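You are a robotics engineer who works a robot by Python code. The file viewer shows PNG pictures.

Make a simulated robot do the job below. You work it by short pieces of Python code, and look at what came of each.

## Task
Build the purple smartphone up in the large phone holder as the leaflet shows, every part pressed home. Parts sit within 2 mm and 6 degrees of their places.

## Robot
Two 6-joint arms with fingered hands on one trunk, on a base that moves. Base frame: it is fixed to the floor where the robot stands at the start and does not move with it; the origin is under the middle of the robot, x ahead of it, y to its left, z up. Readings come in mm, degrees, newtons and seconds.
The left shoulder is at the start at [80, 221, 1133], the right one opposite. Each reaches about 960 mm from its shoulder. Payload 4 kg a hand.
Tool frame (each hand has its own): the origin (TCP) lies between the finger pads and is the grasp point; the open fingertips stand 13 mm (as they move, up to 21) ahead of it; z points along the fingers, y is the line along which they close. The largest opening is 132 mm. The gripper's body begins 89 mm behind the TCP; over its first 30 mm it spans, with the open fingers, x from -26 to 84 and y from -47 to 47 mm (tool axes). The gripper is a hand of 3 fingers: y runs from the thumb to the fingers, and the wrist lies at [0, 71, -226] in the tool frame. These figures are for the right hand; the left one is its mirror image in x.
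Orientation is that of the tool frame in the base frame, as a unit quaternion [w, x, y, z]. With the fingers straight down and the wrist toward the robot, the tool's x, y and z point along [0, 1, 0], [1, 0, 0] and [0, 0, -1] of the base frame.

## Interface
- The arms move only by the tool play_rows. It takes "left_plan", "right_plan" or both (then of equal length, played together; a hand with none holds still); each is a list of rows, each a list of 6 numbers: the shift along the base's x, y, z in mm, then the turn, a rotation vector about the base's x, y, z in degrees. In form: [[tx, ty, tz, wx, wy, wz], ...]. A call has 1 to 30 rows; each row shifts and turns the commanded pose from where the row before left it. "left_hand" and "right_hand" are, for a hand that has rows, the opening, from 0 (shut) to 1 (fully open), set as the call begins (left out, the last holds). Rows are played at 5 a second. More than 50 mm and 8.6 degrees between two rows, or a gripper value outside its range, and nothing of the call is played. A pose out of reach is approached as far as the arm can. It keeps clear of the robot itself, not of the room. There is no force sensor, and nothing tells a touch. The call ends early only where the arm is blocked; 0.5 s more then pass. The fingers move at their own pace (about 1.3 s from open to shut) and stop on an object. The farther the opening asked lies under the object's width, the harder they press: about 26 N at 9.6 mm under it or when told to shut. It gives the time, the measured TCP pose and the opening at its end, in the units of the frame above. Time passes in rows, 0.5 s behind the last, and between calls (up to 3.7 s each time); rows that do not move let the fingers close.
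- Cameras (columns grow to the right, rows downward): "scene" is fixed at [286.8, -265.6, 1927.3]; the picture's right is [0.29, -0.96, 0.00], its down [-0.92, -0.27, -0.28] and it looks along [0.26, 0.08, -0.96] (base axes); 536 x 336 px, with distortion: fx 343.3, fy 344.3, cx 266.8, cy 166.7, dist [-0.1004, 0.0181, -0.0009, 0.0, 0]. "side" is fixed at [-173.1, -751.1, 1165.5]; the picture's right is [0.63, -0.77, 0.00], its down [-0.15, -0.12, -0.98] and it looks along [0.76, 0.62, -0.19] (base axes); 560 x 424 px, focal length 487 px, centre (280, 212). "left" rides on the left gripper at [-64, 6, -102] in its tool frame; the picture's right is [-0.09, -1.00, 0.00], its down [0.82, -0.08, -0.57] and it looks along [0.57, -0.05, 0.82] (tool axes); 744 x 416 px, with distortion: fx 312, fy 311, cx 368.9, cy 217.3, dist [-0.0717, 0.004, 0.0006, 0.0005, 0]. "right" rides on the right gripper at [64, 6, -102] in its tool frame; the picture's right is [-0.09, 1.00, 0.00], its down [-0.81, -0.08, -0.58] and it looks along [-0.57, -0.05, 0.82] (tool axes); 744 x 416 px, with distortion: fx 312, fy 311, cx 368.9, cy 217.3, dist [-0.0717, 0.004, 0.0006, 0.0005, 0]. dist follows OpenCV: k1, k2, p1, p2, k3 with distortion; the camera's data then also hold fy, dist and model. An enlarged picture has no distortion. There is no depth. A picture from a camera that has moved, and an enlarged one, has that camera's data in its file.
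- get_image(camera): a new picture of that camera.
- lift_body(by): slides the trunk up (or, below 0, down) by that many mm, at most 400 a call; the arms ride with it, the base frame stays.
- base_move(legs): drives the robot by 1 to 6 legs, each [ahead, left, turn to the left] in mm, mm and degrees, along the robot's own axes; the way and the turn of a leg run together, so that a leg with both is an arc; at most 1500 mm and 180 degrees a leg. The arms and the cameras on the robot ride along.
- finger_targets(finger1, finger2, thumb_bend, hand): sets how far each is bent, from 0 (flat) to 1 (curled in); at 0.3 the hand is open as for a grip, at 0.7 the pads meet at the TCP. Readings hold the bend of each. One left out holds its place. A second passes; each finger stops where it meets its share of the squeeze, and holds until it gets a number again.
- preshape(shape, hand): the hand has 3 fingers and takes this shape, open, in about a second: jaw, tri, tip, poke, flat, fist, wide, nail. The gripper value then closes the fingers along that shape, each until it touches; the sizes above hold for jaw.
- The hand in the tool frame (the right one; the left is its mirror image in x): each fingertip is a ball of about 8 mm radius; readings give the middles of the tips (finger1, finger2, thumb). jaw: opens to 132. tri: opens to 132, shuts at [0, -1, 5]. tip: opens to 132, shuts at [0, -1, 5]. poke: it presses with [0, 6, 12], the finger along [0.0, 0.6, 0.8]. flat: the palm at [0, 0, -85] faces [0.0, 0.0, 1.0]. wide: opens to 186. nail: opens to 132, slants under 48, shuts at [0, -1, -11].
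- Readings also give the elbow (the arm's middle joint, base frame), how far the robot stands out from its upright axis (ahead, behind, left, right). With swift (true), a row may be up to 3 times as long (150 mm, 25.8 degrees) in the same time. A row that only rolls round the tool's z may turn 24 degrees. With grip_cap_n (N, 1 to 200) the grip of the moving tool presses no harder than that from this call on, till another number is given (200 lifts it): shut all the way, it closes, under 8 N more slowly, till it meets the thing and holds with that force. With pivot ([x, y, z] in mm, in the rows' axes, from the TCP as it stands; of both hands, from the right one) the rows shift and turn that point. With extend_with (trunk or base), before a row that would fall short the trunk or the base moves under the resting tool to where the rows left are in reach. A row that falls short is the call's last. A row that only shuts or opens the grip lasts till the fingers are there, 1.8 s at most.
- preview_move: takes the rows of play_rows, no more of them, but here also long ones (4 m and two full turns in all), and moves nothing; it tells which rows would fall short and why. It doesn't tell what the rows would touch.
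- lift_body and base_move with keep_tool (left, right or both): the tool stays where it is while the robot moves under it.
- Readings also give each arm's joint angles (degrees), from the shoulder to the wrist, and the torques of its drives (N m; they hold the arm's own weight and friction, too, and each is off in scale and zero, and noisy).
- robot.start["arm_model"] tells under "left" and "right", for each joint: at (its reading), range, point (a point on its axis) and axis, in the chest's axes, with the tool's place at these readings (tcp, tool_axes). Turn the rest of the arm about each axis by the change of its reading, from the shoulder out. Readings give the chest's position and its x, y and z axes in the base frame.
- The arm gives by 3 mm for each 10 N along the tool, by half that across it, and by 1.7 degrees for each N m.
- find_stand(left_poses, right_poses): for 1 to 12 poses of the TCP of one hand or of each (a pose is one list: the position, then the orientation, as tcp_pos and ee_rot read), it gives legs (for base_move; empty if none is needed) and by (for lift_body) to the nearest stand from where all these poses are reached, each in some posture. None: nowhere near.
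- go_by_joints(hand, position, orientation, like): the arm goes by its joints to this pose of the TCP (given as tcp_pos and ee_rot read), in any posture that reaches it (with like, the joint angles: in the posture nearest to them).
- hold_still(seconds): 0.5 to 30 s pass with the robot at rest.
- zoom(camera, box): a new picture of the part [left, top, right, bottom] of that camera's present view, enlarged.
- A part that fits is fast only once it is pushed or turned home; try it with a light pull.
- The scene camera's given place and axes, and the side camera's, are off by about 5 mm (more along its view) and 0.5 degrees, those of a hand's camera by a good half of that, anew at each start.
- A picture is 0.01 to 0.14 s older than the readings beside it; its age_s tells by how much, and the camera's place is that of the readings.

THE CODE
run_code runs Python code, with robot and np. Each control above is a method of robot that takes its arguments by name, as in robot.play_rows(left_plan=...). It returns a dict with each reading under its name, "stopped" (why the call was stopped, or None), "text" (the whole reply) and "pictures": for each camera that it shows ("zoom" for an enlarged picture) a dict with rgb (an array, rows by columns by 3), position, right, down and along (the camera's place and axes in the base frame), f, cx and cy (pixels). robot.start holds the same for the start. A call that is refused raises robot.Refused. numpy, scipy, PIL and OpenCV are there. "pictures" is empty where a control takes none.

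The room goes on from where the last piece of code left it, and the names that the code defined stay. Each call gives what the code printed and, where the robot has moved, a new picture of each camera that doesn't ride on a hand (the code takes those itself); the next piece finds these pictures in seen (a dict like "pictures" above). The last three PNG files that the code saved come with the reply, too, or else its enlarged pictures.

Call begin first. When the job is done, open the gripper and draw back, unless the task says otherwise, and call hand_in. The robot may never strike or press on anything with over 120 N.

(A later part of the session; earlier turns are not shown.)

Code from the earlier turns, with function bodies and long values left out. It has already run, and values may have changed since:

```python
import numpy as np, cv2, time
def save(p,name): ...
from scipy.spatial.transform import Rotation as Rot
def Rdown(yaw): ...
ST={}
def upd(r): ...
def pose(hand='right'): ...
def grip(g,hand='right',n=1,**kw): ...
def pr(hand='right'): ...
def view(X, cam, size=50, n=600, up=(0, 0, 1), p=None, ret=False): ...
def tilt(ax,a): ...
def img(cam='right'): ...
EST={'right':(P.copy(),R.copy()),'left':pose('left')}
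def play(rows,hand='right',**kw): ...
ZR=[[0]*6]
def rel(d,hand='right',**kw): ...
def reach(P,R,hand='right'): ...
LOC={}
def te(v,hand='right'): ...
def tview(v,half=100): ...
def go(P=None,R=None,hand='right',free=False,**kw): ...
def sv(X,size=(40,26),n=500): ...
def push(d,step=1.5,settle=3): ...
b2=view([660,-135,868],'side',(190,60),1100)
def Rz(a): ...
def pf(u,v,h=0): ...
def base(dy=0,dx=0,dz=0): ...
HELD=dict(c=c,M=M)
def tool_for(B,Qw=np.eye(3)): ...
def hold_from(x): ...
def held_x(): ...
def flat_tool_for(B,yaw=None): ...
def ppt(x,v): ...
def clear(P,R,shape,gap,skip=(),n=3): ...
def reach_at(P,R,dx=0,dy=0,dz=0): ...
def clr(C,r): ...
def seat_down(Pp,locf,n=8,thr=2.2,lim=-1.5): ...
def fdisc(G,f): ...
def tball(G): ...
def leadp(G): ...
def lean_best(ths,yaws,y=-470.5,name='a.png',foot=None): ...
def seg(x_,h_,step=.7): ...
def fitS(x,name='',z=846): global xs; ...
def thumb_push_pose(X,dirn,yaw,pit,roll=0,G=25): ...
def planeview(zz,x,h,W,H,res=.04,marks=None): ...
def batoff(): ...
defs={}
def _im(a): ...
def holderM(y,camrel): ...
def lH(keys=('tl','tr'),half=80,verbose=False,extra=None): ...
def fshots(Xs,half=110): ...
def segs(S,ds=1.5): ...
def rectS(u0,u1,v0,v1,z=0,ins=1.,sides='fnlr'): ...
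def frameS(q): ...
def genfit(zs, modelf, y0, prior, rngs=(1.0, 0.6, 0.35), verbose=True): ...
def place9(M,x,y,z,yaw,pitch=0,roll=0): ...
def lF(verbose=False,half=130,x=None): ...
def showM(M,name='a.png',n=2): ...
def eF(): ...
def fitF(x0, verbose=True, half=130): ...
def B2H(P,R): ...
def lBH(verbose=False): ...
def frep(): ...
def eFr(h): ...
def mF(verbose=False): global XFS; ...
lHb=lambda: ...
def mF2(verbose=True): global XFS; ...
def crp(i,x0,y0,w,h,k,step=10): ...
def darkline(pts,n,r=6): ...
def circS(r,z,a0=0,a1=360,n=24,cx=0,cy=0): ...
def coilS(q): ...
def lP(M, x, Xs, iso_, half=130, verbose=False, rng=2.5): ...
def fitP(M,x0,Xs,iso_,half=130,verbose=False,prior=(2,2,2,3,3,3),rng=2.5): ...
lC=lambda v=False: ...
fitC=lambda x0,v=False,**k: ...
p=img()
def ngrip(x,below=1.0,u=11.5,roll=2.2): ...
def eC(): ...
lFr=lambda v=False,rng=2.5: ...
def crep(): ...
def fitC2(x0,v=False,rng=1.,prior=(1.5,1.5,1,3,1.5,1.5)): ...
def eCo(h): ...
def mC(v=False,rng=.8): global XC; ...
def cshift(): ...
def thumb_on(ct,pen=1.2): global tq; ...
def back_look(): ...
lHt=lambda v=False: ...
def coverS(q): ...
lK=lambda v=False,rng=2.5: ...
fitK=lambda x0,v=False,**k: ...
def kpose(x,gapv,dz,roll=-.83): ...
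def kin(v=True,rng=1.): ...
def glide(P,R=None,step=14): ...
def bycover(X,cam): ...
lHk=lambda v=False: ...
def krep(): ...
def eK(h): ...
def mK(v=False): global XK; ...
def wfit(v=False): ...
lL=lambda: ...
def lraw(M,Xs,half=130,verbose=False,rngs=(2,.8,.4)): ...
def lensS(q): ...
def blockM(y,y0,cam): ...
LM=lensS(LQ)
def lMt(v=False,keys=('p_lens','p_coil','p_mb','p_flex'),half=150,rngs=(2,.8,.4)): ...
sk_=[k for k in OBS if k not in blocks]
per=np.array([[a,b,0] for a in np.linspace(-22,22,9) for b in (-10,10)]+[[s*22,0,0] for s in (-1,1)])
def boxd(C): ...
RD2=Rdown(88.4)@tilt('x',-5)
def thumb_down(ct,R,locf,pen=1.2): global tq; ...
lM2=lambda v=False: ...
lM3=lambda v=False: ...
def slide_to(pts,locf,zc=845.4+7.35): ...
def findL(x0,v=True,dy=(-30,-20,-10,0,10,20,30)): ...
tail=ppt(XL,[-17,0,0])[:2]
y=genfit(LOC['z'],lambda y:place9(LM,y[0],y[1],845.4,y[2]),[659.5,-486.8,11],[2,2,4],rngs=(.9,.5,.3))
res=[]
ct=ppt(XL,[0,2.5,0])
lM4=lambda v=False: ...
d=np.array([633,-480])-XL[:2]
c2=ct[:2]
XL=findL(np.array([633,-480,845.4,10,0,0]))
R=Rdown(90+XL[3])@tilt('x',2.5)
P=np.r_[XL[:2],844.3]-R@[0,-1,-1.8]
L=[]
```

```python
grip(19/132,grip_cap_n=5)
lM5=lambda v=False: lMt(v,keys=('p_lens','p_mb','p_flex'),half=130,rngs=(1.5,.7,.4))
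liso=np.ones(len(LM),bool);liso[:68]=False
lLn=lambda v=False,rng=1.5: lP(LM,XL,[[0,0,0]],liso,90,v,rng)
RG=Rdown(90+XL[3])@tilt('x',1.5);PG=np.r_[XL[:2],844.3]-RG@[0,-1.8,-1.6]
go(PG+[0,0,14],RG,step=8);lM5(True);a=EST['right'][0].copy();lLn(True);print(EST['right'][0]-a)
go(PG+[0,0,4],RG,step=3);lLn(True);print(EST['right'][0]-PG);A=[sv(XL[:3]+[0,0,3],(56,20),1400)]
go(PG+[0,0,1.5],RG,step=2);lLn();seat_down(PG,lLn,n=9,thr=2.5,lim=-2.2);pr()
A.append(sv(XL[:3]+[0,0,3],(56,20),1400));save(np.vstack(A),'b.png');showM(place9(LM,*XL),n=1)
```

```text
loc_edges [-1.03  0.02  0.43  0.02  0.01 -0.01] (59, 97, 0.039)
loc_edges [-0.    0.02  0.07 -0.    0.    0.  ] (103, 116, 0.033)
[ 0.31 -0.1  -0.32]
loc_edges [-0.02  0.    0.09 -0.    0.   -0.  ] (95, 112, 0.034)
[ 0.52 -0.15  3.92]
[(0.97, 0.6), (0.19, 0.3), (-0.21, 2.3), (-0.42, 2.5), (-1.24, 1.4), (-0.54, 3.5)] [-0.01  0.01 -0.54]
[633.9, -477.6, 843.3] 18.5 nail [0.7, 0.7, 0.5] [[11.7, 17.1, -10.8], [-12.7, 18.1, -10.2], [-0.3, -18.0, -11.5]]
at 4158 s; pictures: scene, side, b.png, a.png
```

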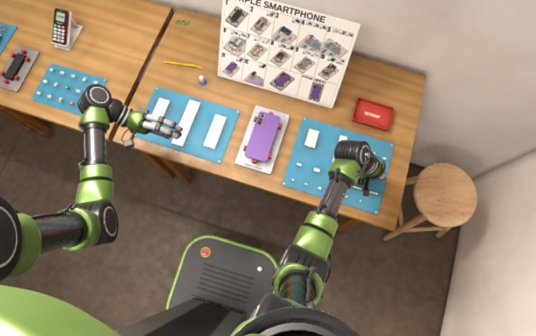

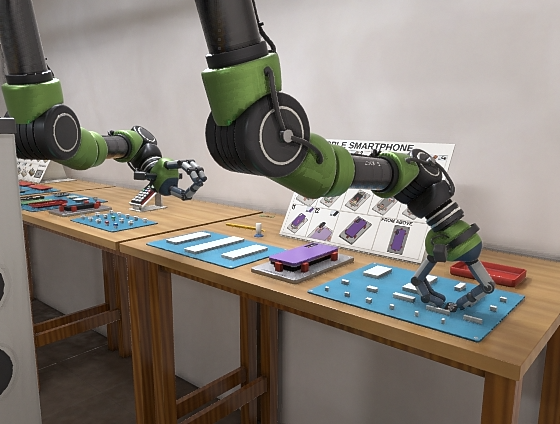

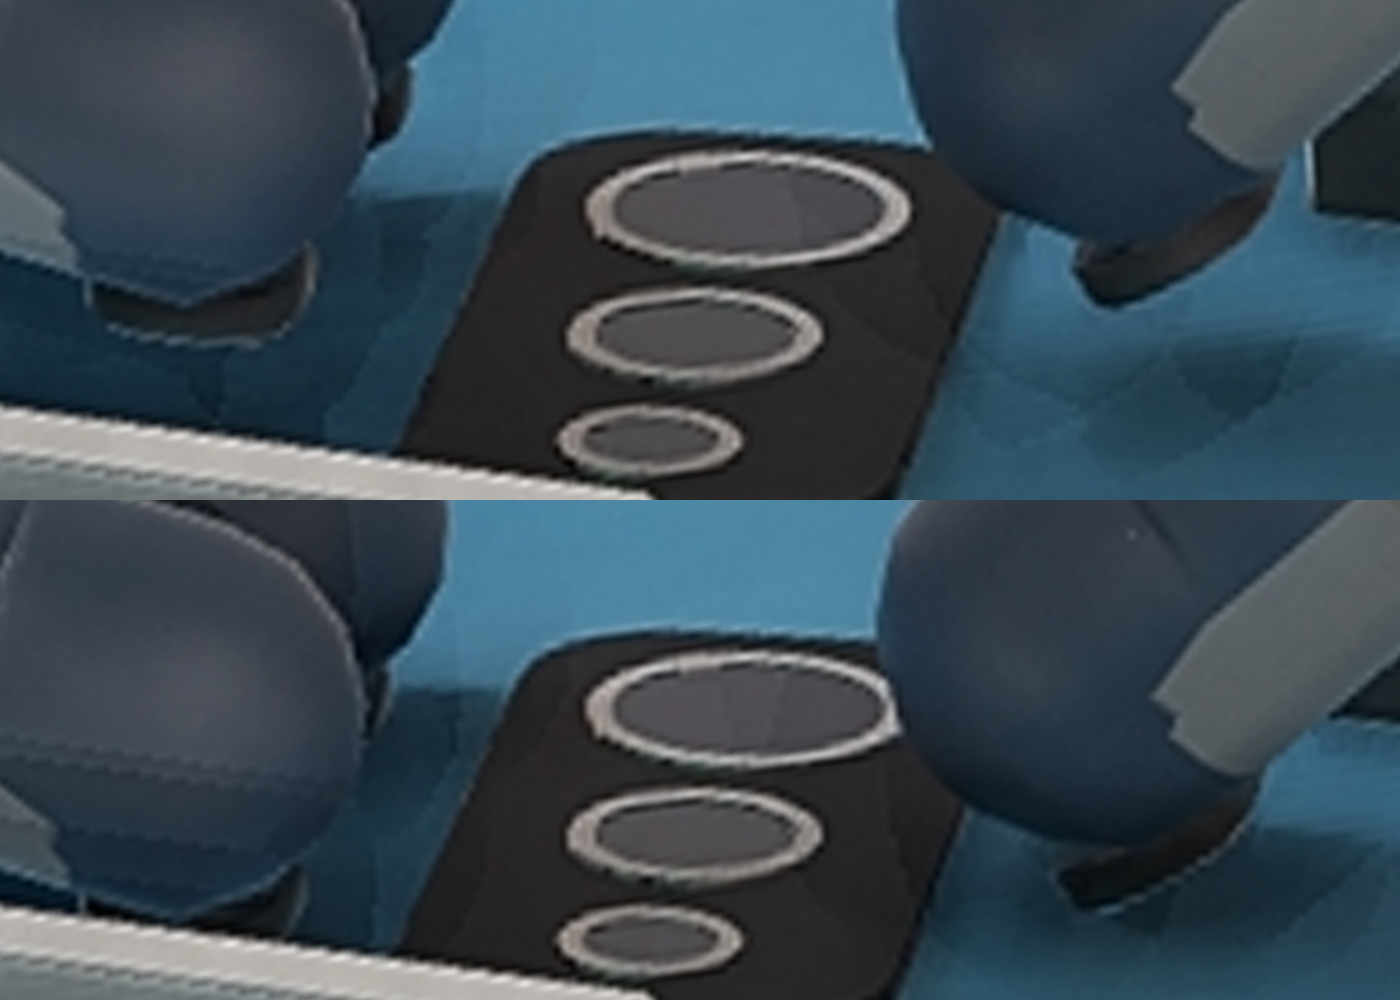

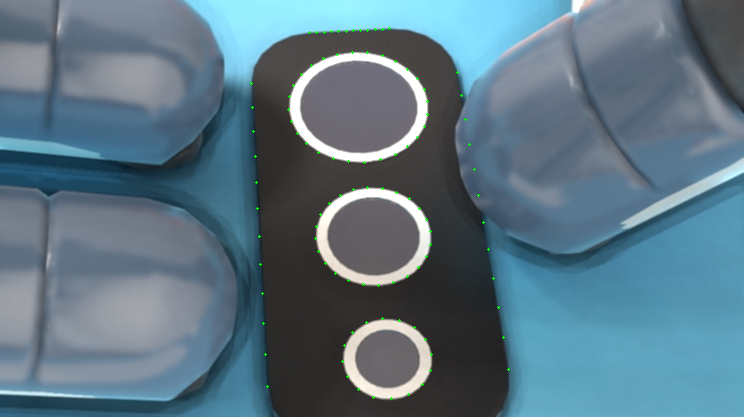

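```python
import inspect
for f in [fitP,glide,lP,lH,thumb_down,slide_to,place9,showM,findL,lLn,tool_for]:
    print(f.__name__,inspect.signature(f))
print(list(defs.keys()))
p0=img('right');v0=view(XL[:3],'right',size=(70,50),n=700,p=p0)
r=grip(0,grip_cap_n=5);pr() if False else None
print(r['text'][:900])
p1=img('right');v1=view(XL[:3],'right',size=(70,50),n=700,p=p1)
from PIL import Image
Image.fromarray(np.hstack([v0,v1]).astype(np.uint8)).save('a.png')
Image.fromarray(p1['rgb']).save('b.png')
```

```text
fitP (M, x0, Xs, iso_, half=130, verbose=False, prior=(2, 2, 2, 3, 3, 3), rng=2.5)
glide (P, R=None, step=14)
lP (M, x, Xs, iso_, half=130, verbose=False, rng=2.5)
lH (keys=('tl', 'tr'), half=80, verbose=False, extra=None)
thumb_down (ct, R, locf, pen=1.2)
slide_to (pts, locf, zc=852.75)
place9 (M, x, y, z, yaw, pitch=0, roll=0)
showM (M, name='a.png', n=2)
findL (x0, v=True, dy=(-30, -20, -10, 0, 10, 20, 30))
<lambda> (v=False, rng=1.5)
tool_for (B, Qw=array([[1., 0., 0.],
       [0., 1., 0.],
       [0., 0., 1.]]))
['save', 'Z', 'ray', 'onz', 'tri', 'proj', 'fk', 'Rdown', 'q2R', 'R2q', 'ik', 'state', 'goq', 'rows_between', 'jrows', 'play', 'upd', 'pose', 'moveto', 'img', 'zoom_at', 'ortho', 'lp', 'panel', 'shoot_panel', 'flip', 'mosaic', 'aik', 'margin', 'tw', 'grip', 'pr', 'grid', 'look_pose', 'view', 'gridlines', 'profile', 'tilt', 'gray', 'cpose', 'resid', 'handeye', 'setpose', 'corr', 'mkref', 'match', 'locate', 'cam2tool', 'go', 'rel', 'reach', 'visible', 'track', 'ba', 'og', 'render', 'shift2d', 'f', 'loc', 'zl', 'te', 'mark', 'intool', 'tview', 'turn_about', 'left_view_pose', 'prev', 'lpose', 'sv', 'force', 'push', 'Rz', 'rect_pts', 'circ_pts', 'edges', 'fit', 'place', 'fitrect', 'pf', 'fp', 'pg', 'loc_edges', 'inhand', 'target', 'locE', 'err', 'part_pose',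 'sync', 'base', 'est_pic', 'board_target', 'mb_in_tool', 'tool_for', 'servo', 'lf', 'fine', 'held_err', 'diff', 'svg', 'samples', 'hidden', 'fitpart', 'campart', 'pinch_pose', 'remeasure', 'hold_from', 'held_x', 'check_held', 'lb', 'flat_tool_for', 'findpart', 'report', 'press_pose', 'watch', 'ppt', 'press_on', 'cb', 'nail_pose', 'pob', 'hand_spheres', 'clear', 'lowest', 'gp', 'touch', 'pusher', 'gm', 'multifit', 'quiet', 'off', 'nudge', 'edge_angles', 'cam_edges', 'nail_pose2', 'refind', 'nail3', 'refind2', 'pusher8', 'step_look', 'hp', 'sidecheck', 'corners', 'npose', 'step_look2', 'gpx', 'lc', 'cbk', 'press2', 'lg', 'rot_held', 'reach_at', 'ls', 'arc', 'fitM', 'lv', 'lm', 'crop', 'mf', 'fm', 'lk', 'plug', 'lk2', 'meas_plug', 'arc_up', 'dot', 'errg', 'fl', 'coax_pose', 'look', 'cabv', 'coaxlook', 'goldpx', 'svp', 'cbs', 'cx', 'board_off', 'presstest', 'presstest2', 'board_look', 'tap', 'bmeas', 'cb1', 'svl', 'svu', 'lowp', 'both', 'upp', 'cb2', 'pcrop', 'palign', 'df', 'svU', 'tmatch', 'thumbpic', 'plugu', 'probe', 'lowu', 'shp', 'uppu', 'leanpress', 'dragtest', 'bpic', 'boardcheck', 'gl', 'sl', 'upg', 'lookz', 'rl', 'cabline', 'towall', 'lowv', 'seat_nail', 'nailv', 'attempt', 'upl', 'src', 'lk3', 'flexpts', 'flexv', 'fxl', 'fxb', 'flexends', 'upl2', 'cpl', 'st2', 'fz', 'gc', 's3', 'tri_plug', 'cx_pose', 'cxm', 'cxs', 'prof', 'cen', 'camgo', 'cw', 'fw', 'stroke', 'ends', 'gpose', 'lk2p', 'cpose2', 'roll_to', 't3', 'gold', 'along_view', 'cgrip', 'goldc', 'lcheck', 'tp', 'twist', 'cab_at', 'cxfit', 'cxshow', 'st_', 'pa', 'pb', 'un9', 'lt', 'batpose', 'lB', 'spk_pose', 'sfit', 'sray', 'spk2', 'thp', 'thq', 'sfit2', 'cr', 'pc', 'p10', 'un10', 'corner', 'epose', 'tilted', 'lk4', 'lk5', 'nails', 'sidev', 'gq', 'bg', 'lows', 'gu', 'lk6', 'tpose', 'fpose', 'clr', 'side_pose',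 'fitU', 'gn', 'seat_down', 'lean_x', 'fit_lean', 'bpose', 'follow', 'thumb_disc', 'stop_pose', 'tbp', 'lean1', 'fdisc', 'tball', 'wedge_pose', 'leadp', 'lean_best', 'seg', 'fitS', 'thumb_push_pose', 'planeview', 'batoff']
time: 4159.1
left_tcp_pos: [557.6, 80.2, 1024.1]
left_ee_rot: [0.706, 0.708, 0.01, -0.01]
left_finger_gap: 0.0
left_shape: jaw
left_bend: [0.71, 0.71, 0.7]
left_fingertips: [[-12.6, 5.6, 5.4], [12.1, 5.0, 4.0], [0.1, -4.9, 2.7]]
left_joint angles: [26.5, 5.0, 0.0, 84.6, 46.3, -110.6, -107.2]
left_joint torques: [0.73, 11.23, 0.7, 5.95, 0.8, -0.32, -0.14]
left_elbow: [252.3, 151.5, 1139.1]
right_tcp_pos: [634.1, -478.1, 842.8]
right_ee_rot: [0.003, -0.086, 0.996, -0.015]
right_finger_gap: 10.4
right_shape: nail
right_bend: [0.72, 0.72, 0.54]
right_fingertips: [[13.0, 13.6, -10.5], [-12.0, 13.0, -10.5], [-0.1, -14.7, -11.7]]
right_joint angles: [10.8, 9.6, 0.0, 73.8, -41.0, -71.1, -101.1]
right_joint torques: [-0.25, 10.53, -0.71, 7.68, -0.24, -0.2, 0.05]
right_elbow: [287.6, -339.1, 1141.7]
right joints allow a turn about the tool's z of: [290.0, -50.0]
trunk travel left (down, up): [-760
at 4159 s; pictures: scene, side, a.png, b.png
```

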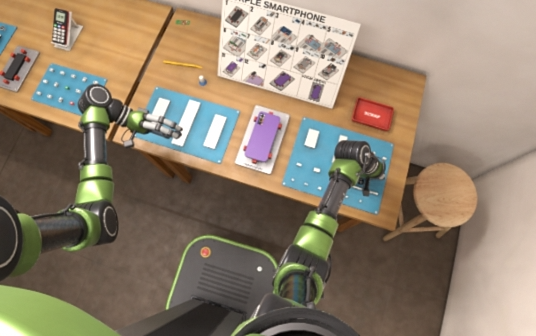

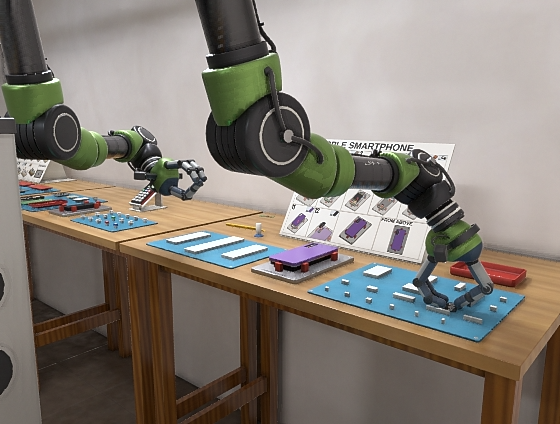

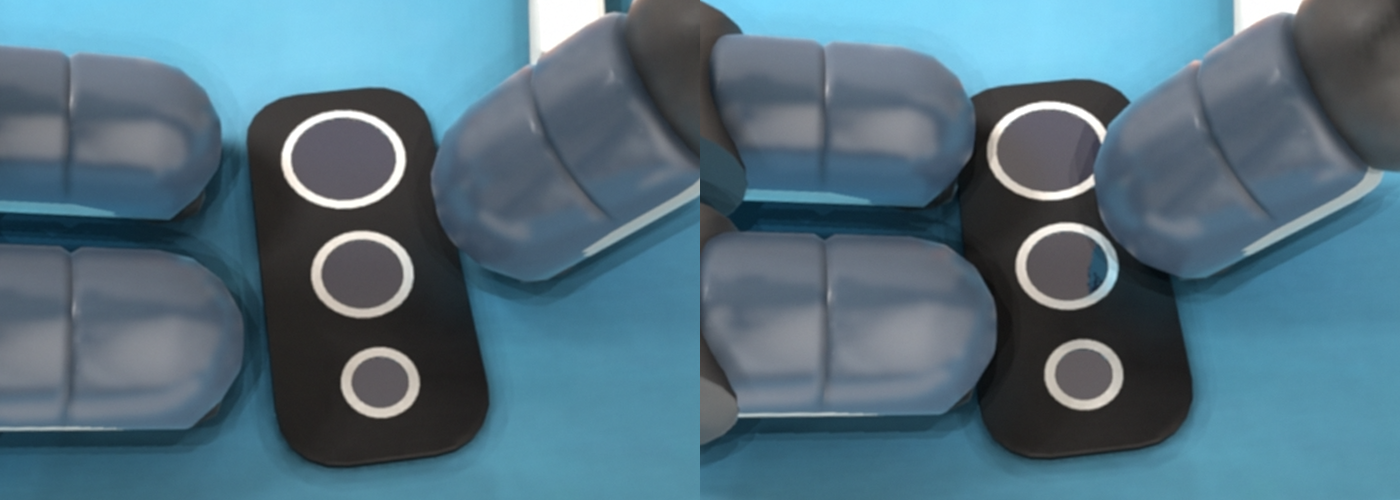

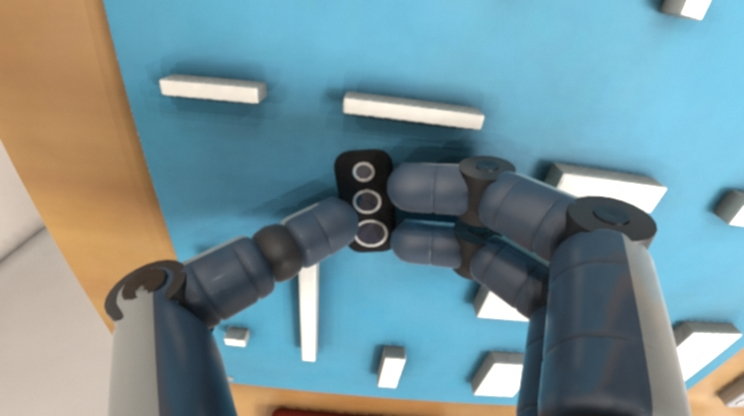

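```python
r=play(ZR*4)
print(ST['right_finger_gap'],ST['right_fingertips'])
print(EST['right'])
x=fitP(LM,XL,[[0,0,0]],liso,90,True);print(x)
p1=img('right');v1=view(XL[:3],'right',size=(70,50),n=700,p=p1)
Image.fromarray(np.hstack([v0,v1]).astype(np.uint8)).save('b.png')
```

```text
10.3 [[13.0, 13.6, -10.5], [-12.0, 13.0, -10.5], [-0.1, -14.7, -11.7]]
(array([ 632.59, -477.66,  842.11]), array([[-0.99, -0.17,  0.01],
       [-0.17,  0.98, -0.03],
       [-0.  , -0.03, -1.  ]]))
genfit [ 633.25 -479.24  845.03   10.09   -0.66   -0.13] (74, 74, 86, 0.028)
[ 633.25 -479.24  845.03   10.09   -0.66   -0.13]
at 4160 s; pictures: scene, side, b.png
```

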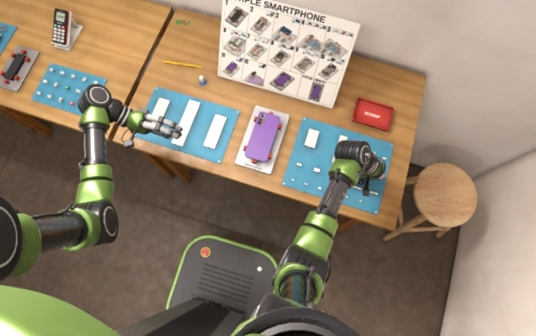

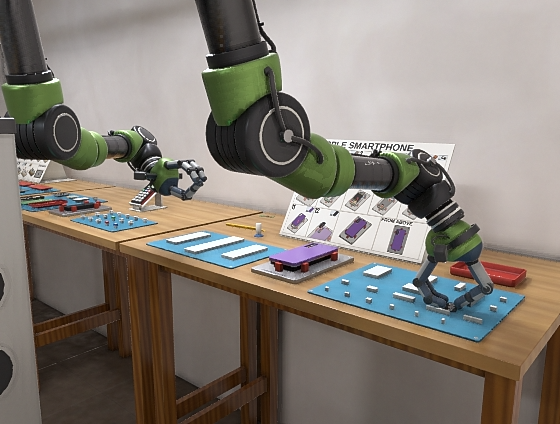

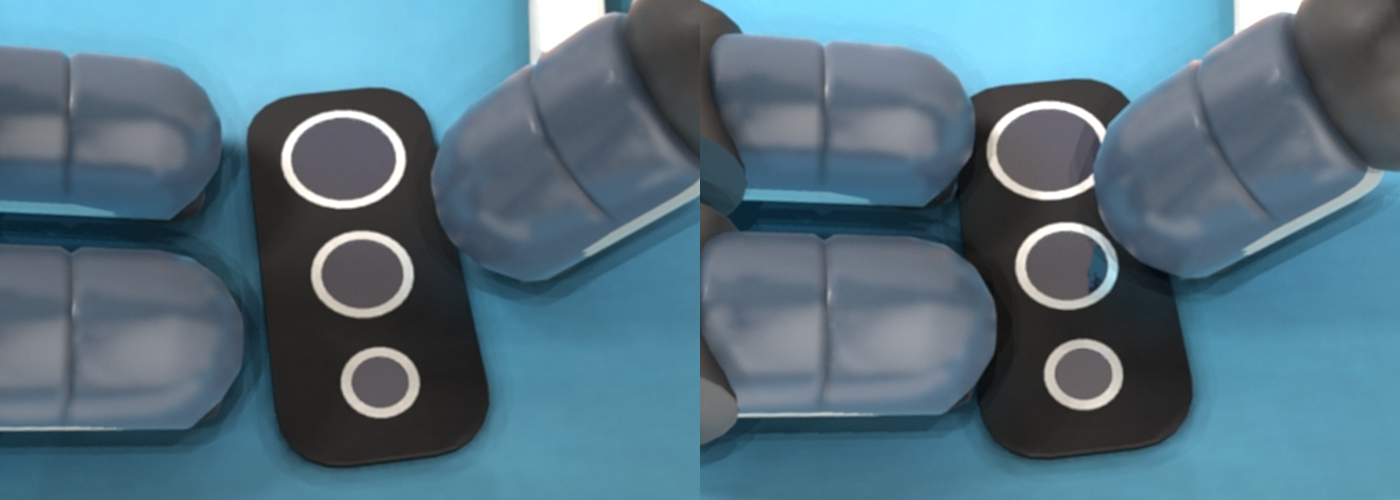

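```python
hold_from(x)
r=play([[0,0,2,0,0,0]]*3+ZR*2)
print(ST['right_finger_gap'],ST['right_fingertips'])
xh=held_x();print(xh)
x=fitP(LM,xh,[[0,0,0]],liso,90,True);print(x)
p1=img('right');v2=view(xh[:3],'right',size=(70,50),n=700,p=p1)
Image.fromarray(np.hstack([v1,v2]).astype(np.uint8)).save('b.png')
```

```text
in tool [-0.39 -1.75 -2.86]
10.3 [[13.0, 13.6, -10.5], [-12.1, 12.2, -9.9], [-0.1, -14.7, -11.7]]
[ 633.25 -479.24  851.03   10.09   -0.66   -0.13]
genfit [ 623.98 -479.65  861.62    9.65   -0.17   -0.92] (31, 34, 85, 0.039)
[ 623.98 -479.65  861.62    9.65   -0.17   -0.92]
at 4161 s; pictures: scene, side, b.png
```

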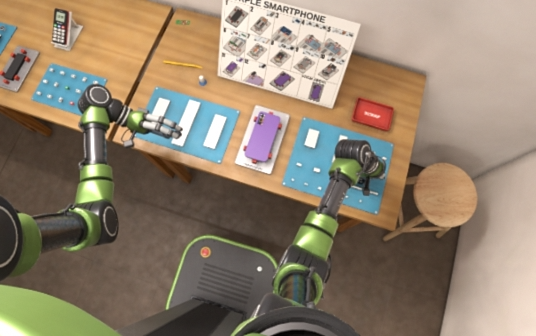

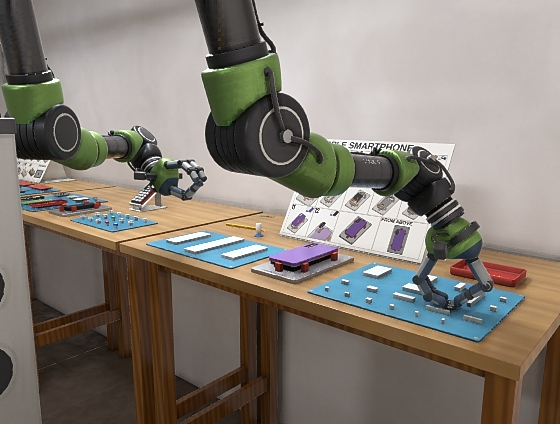

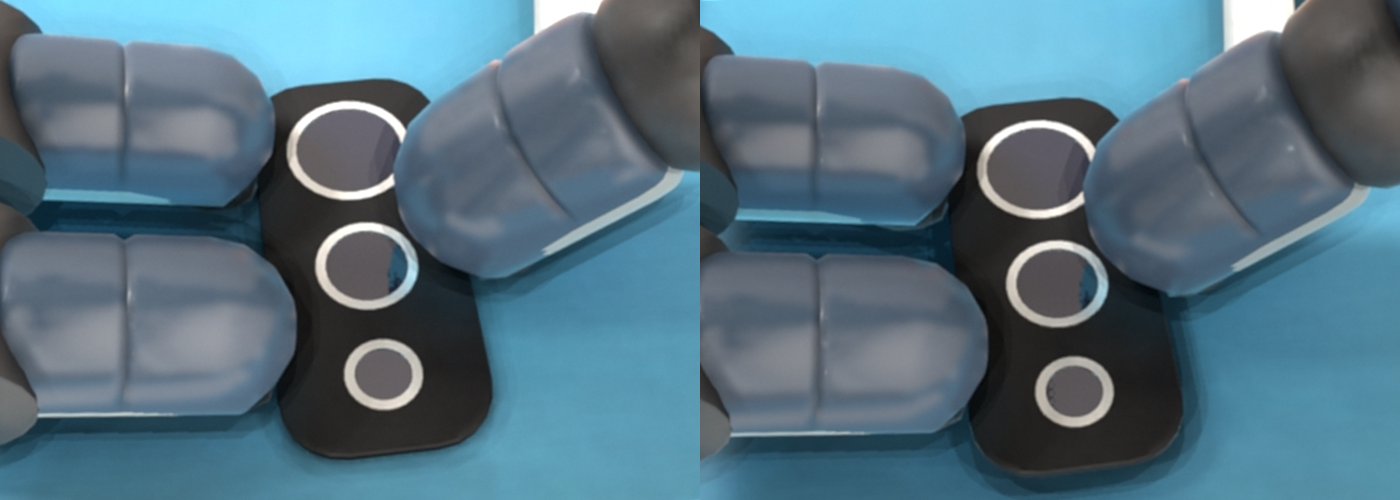

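```python
for n in ['sync','img','upd','play','est_pic','zl','loc','setpose','push','check_held','tool_for','tview','intool']:
    print('#####',n); print(defs[n][1])
print(pose()[0],EST['right'][0])
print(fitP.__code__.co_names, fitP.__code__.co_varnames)
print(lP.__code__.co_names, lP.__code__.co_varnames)
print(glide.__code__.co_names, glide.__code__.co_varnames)
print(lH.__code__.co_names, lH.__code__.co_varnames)
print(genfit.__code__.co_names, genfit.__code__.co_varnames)
```

```text
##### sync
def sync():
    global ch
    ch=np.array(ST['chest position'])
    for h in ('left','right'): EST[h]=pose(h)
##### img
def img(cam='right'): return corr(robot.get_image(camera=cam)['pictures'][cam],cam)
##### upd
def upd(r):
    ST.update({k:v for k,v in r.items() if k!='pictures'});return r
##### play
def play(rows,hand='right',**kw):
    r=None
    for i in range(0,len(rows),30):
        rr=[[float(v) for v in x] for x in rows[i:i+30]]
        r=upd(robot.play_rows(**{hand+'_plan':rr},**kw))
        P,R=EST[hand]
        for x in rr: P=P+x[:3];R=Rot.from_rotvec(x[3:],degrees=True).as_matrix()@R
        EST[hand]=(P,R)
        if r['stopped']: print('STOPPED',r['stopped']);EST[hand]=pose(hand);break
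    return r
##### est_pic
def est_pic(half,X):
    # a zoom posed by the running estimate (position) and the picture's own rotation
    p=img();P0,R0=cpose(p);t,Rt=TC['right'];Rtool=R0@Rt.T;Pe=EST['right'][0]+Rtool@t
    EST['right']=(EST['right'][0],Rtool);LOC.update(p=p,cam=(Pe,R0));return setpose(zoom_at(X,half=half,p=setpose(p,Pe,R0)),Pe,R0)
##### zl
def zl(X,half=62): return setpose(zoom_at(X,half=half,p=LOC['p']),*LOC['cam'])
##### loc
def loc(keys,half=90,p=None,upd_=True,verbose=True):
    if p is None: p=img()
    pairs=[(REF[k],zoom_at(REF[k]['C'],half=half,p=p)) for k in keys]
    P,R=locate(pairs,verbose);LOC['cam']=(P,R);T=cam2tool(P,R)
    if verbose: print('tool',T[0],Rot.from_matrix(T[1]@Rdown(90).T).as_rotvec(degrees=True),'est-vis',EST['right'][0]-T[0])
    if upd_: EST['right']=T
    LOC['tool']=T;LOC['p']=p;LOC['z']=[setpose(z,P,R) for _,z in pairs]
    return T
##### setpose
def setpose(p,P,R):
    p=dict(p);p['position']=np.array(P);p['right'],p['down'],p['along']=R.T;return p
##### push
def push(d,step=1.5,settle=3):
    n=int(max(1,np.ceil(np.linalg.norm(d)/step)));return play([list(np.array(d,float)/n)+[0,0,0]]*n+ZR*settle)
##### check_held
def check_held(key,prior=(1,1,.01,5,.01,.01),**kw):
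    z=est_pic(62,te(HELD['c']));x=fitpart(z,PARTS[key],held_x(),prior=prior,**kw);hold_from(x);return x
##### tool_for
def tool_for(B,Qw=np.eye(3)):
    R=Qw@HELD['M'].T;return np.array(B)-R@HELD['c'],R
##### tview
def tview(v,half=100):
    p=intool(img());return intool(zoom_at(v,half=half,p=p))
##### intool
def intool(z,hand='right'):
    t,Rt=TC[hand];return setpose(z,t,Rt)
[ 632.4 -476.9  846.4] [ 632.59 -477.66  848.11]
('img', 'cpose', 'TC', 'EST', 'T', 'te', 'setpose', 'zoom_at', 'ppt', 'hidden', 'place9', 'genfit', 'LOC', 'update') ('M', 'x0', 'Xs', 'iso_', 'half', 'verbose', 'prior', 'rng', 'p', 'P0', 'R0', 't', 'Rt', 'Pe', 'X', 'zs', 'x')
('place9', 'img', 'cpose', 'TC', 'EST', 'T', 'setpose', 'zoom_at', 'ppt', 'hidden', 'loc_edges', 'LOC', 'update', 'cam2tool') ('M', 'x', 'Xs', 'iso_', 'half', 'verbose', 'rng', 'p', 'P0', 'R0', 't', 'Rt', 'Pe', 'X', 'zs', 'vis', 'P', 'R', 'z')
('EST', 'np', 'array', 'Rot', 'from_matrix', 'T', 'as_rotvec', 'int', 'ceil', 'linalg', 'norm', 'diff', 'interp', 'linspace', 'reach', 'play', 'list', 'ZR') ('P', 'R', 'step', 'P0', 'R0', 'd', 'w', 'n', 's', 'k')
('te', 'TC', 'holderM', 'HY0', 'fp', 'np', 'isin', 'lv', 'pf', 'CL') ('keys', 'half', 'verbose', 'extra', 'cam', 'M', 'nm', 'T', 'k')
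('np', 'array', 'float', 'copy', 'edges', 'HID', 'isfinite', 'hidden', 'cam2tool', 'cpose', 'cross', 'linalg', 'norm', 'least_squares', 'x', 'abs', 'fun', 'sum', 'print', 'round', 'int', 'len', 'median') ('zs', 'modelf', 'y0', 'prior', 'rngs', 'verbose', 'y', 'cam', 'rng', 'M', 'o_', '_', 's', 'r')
at 4161 s; pictures: none, as the robot has not moved
```

```python
print(EST['right'][1], pose()[1])
xh=held_x()
best=None
for d in [(0,0,0),(.7,0,0),(-.7,0,0),(0,.7,0),(0,-.7,0),(1.4,0,0),(-1.4,0,0)]:
    x0=xh.copy();x0[:3]+=d
    x=fitP(LM,x0,[[0,0,0]],liso,90,True,prior=(1,1,1,2,2,2),rng=1.5)
```

```text
[[-0.98 -0.17  0.01]
 [-0.17  0.98 -0.03]
 [-0.   -0.03 -1.  ]] [[-0.98 -0.17  0.01]
 [-0.17  0.98 -0.02]
 [-0.   -0.02 -1.  ]]
genfit [ 633.38 -479.19  850.68   10.16   -1.01   -0.19] (70, 71, 85, 0.019)
genfit [ 633.47 -480.11  851.49    9.71    0.84   -0.19] (31, 40, 83, 0.036)
genfit [ 633.38 -479.18  850.69   10.16   -0.99   -0.16] (71, 72, 86, 0.023)
genfit [ 633.33 -479.19  850.75   10.19   -0.95   -0.19] (69, 70, 85, 0.026)
genfit [ 633.45 -480.23  851.07    9.97   -0.34    0.45] (31, 41, 81, 0.032)
genfit [ 634.52 -478.89  853.71   10.44    9.45    0.17] (24, 25, 81, 0.013)
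genfit [ 632.89 -478.14  851.1    14.55   -0.8     1.91] (39, 44, 85, 0.053)
at 4161 s; pictures: 12272_zoom.png, 12274_zoom.png, 12276_zoom.png
```

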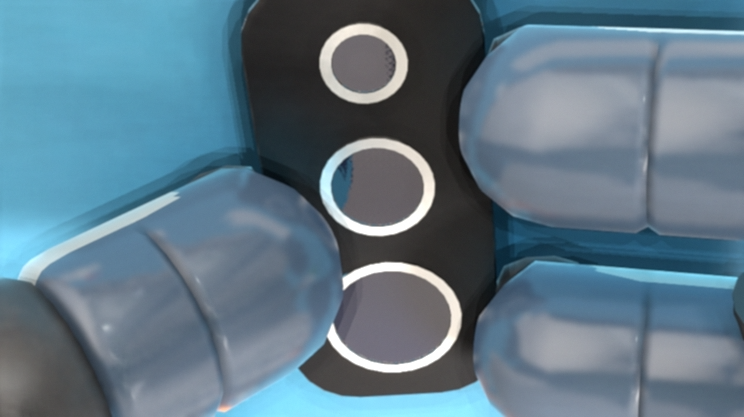

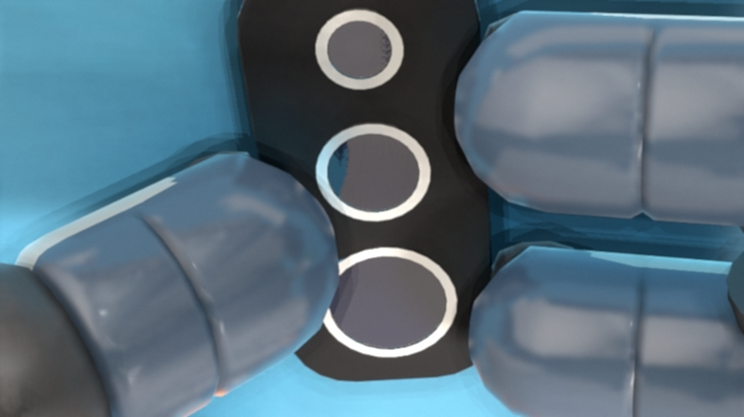

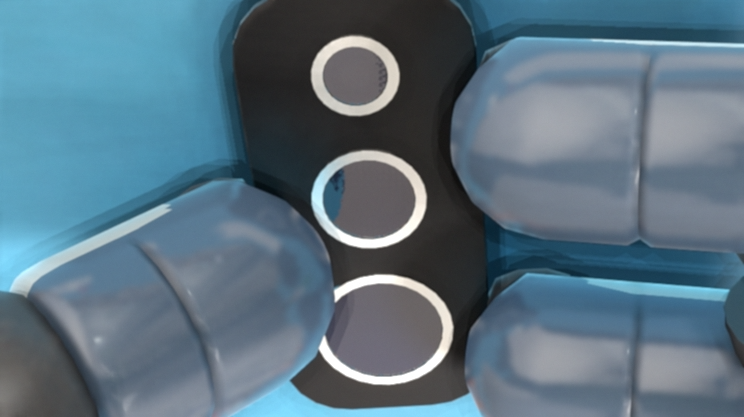

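```python
x=fitP(LM,held_x(),[[0,0,0]],liso,90,True,prior=(1,1,1,2,2,2),rng=1.5);hold_from(x)
def tv():
    z=tview(HELD['c'],half=100);return z['rgb']
a=tv()
play([[0,0,5,0,0,0]]*2+ZR*10)
print(ST['right_finger_gap'],ST['right_fingertips'])
x=fitP(LM,held_x(),[[0,0,0]],liso,90,True,prior=(1,1,1,2,2,2),rng=1.5);print(held_x())
b=tv()
Image.fromarray(np.vstack([a,b]).astype(np.uint8)).save('b.png')
```

```text
genfit [ 633.38 -479.19  850.68   10.16   -1.     -0.17] (70, 71, 85, 0.019)
in tool [-0.52 -1.71 -2.53]
10.3 [[13.0, 13.6, -10.5], [-12.1, 12.2, -9.9], [-0.1, -14.7, -11.7]]
genfit [ 633.27 -479.2   860.86    9.99   -0.83   -0.29] (73, 73, 85, 0.025)
[ 633.38 -479.19  860.69    9.99   -0.98   -0.22]
at 4164 s; pictures: scene, side, b.png
```

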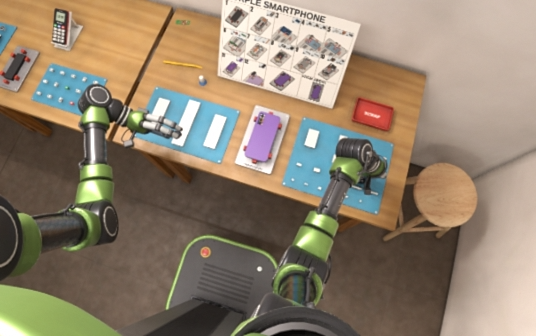

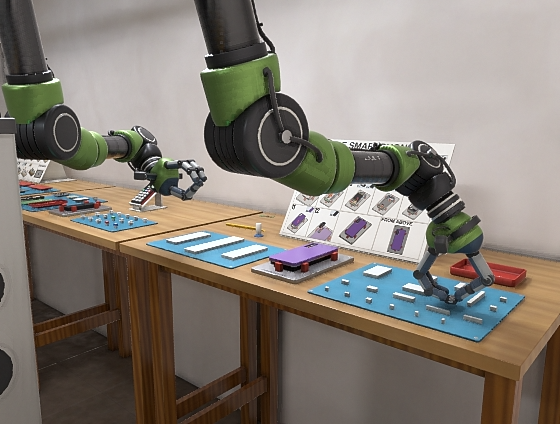

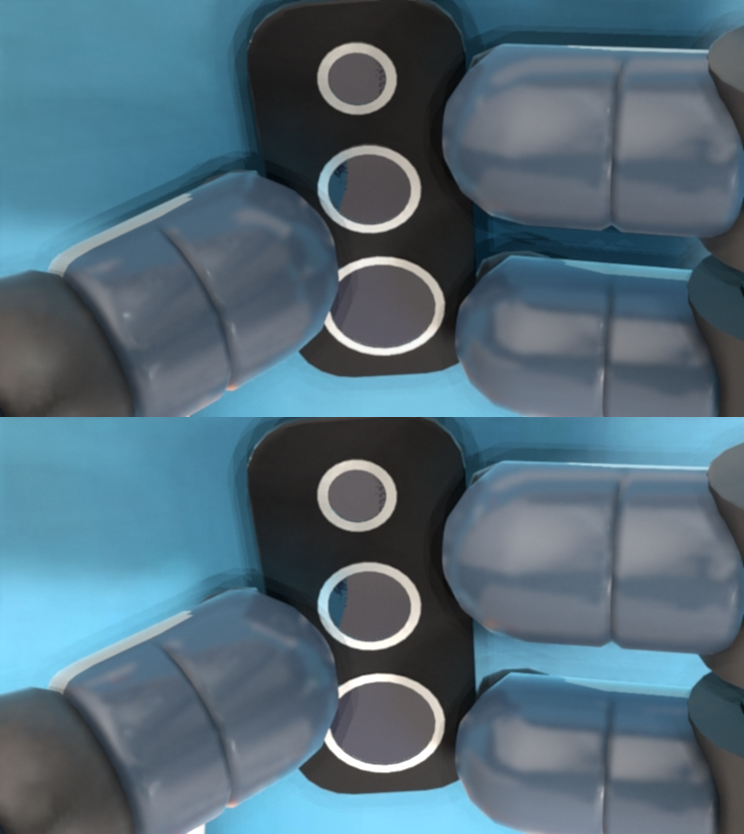

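```python
hold_from(x)
BL=pf(54.9,23.05,8.2);Pp,Rp=flat_tool_for(BL);print(BL,Pp,Rp)
P0=EST['right'][0]
glide(np.r_[P0[:2],Pp[2]+20],None,step=8)
glide(Pp+[0,0,20],Rp,step=14)
print(ST['right_finger_gap'],pose()[0],EST['right'][0])
b2=tv()
p=img();Image.fromarray(np.vstack([b2,p['rgb']]).astype(np.uint8)).save('b.png')
```

```text
in tool [-0.41 -1.7  -2.7 ]
[ 728.32 -113.99  874.4 ] [ 727.92 -112.34  871.67] [[-1.    0.03 -0.01]
 [ 0.03  1.   -0.02]
 [ 0.01 -0.02 -1.  ]]
Traceback (most recent call last):
  File "code737", line 5, in <module>
    glide(Pp+[0,0,20],Rp,step=14)
    ~~~~~^^^^^^^^^^^^^^^^^^^^^^^^
  File "code714", line 4, in glide
    assert reach(P,R)[0]>1
           ^^^^^^^^^^^^^^^
AssertionError
at 4166 s; pictures: scene, side
```

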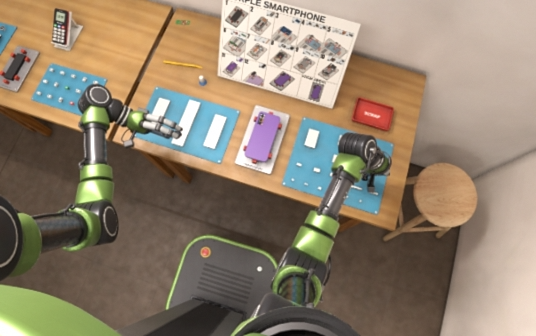

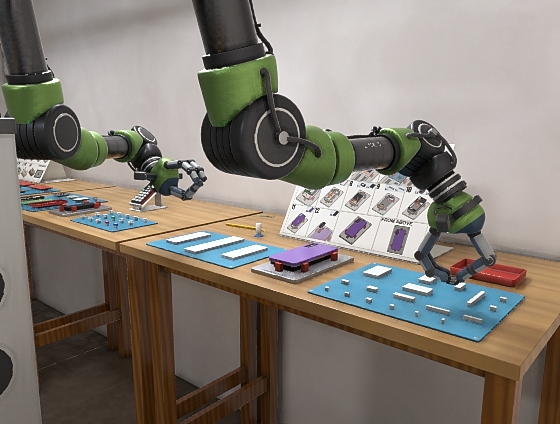

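```python
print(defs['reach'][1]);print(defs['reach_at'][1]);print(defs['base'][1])
P0,R0=EST['right']
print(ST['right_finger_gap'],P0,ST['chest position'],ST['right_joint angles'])
for s in np.linspace(0,1,6):
    P=P0+(Pp+[0,0,20]-P0)*s
    R=Rot.from_rotvec(Rot.from_matrix(Rp@R0.T).as_rotvec()*s).as_matrix()@R0
    print(s,reach(P,R))
print(reach(Pp,Rp))
b2=tv();Image.fromarray(b2).save('b.png')
```

```text
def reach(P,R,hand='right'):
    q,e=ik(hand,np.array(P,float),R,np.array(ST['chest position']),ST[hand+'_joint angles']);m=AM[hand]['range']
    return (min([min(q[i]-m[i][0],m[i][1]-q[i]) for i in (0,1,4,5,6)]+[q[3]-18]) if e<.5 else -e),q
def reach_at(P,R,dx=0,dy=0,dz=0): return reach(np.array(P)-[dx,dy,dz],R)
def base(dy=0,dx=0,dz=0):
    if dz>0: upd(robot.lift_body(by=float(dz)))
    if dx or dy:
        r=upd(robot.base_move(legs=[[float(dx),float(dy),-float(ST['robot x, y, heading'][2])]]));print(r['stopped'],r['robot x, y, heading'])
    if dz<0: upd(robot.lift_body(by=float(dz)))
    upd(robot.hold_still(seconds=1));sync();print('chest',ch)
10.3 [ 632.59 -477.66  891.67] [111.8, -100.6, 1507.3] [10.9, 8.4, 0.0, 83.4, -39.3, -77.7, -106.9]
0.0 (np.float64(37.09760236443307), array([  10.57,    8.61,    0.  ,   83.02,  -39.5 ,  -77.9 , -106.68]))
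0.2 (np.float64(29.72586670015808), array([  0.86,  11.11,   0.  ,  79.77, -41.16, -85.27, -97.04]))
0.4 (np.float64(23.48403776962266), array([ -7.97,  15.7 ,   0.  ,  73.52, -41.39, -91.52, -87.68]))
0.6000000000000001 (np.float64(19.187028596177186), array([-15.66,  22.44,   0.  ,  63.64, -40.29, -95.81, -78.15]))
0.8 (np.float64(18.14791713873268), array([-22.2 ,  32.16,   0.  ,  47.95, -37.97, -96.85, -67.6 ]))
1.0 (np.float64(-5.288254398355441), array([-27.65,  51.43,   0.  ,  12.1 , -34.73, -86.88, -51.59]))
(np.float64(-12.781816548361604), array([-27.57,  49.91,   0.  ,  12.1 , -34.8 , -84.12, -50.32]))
at 4166 s; pictures: b.png
```

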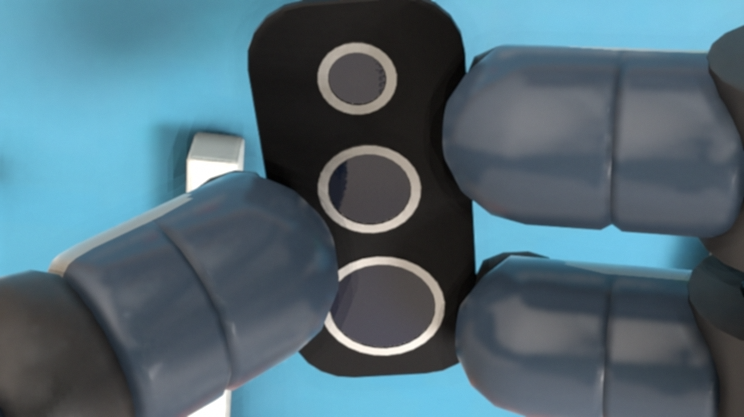

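```python
for dx,dy,dz in [(0,100,0),(0,150,0),(0,200,0),(40,100,0),(0,100,-50),(0,150,-50),(0,0,-80),(30,150,0)]:
    m,q=reach_at(Pp,Rp,dx,dy,dz);m2,q2=reach_at(Pp+[0,0,60],Rp,dx,dy,dz)
    print(dx,dy,dz,round(m,1),round(m2,1),q.round(0))
print({k:v for k,v in ST.items() if 'stand' in k or 'robot' in k or 'out' in k})
Image.fromarray(img('left')['rgb']).save('b.png')
```

```text
0 100 0 16.6 13.7 [-19.  38.   0.  35. -38. -90. -64.]
0 150 0 24.5 15.2 [-14.  33.   0.  43. -39. -90. -70.]
0 200 0 26.7 17.5 [ -9.  31.   0.  47. -40. -88. -75.]
40 100 0 18.1 9.0 [-20.  27.   0.  52. -38. -97. -67.]
0 100 -50 15.2 6.7 [ -19.   33.    0.   51.  -39. -100.  -71.]
0 150 -50 16.6 8.6 [-14.  30.   0.  57. -40. -98. -76.]
0 0 -80 11.2 1.8 [ -28.   42.    0.   41.  -36. -104.  -63.]
30 150 0 20.8 12.1 [-15.  26.   0.  54. -39. -94. -72.]
{'robot x, y, heading': [108.4, -96.1, -0.2], 'stands out': [564.0, 290.0, 465.0, 450.0], "right joints allow a turn about the tool's z of": [70.0, -50.0], 'right hand out of reach, approached as far as the arm can': 'row 7 (row 7: the arm would meet the other arm; short by 18.0 mm and 0.0 degrees)', 'left hand out of reach, approached as far as the arm can': "row 1 (row 1: the arm would meet the robot's body; short by 9.0 mm and 2.0 degrees)", "left joints allow a turn about the tool's z of": [70.0, 0.0]}
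at 4166 s; pictures: b.png
```

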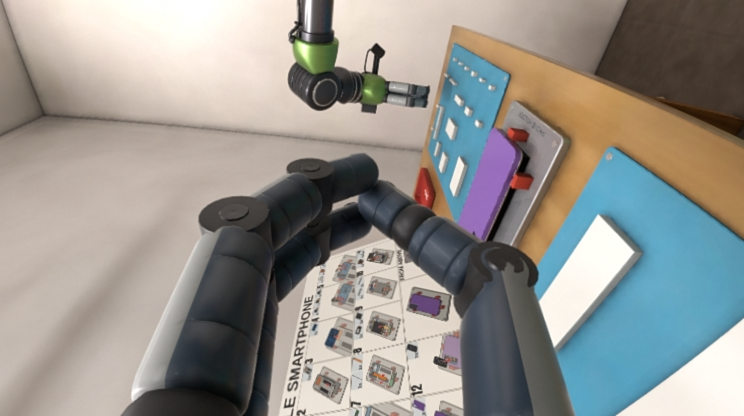

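```python
glide(EST['right'][0]+[0,0,6],None,step=6)
base(dy=150)
print(ST['right_finger_gap'],pose()[0])
x=fitP(LM,held_x(),[[0,0,0]],liso,90,True,prior=(1,1,1,2,2,2),rng=1.5);print(held_x())
b2=tv();Image.fromarray(b2).save('b.png')
print(reach(Pp,Rp))
```

```text
None [110.0, 49.5, 0.1]
chest [ 112.5   48.5 1507. ]
9.1 [ 634.6 -326.9  895.1]
genfit [ 635.37 -328.78  897.5    10.22   -0.34    2.43] (67, 67, 79, 0.024)
[ 635.29 -328.43  897.85   10.3    -0.83   -0.27]
(np.float64(24.815886378591287), array([-14.08,  33.12,   0.  ,  42.85, -39.2 , -90.18, -69.57]))
at 4170 s; pictures: scene, side, b.png
```

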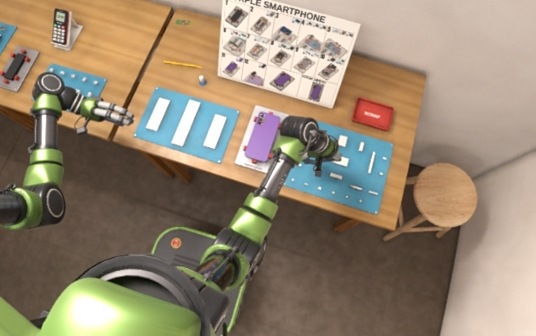

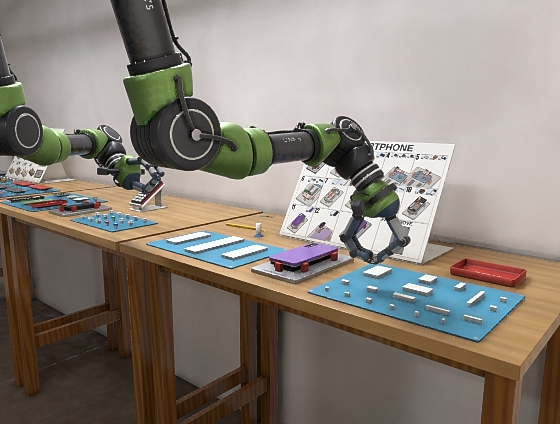

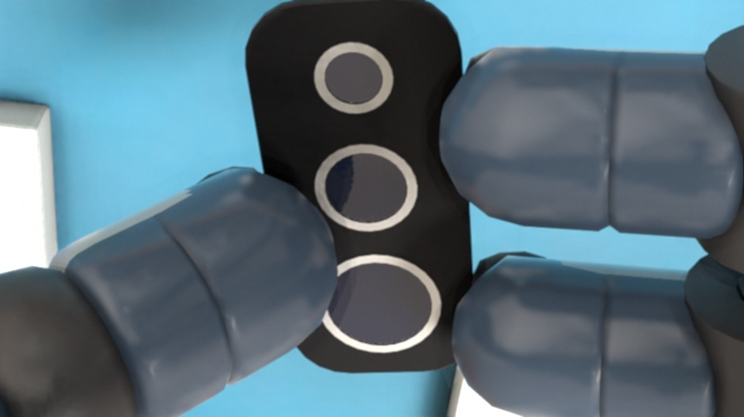

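```python
print(ST['right_fingertips']);hold_from(x)
play(ZR*2)
print(ST['right_finger_gap'],ST['right_fingertips'])
x=fitP(LM,held_x(),[[0,0,0]],liso,90,True,prior=(1,1,1,2,2,2),rng=1.5);print(held_x())
b3=tv()
p=img('left');X=held_x()[:3]
o=view(X,'side',size=(80,50),n=744)
Image.fromarray(np.vstack([b3,o]).astype(np.uint8)).save('b.png')
```

```text
[[13.0, 13.6, -10.5], [-12.4, 12.8, -9.7], [0.4, -13.9, -10.6]]
in tool [-0.43 -2.05 -2.34]
9.1 [[13.0, 13.6, -10.5], [-12.4, 12.8, -9.7], [0.4, -13.9, -10.6]]
genfit [ 635.4  -328.77  897.46   10.2    -0.36    2.37] (68, 68, 80, 0.023)
[ 635.37 -328.78  897.5    10.21   -0.33    2.42]
at 4171 s; pictures: scene, side, b.png
```

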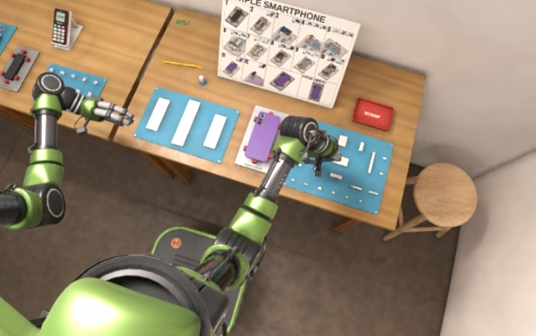

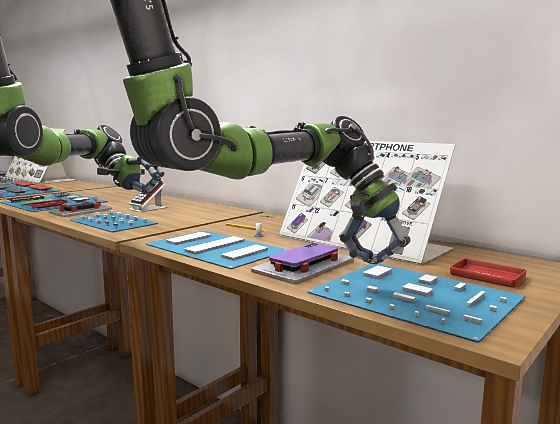

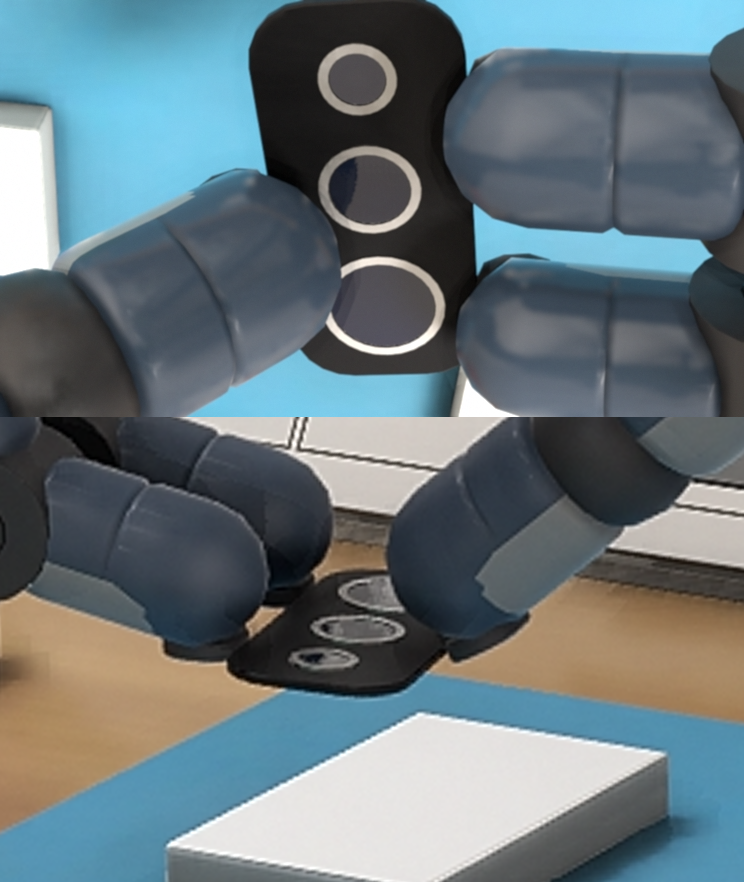

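```python
hold_from(x)
Pp,Rp=flat_tool_for(BL);print(Pp,Rp)
glide(Pp+[0,0,22],Rp,step=14)
glide(Pp+[0,0,14],Rp,step=6)
print(ST['right_finger_gap'],pose()[0],EST['right'][0])
b2=tv()
p=img();Image.fromarray(np.vstack([b2,p['rgb']]).astype(np.uint8)).save('b.png')
```

```text
in tool [-0.46 -2.05 -2.31]
[ 727.9  -112.09  871.96] [[-1.    0.03 -0.01]
 [ 0.03  1.   -0.07]
 [ 0.   -0.07 -1.  ]]
9.3 [ 728.3 -111.   887.7] [ 727.9  -112.09  885.96]
at 4178 s; pictures: scene, side, b.png
```

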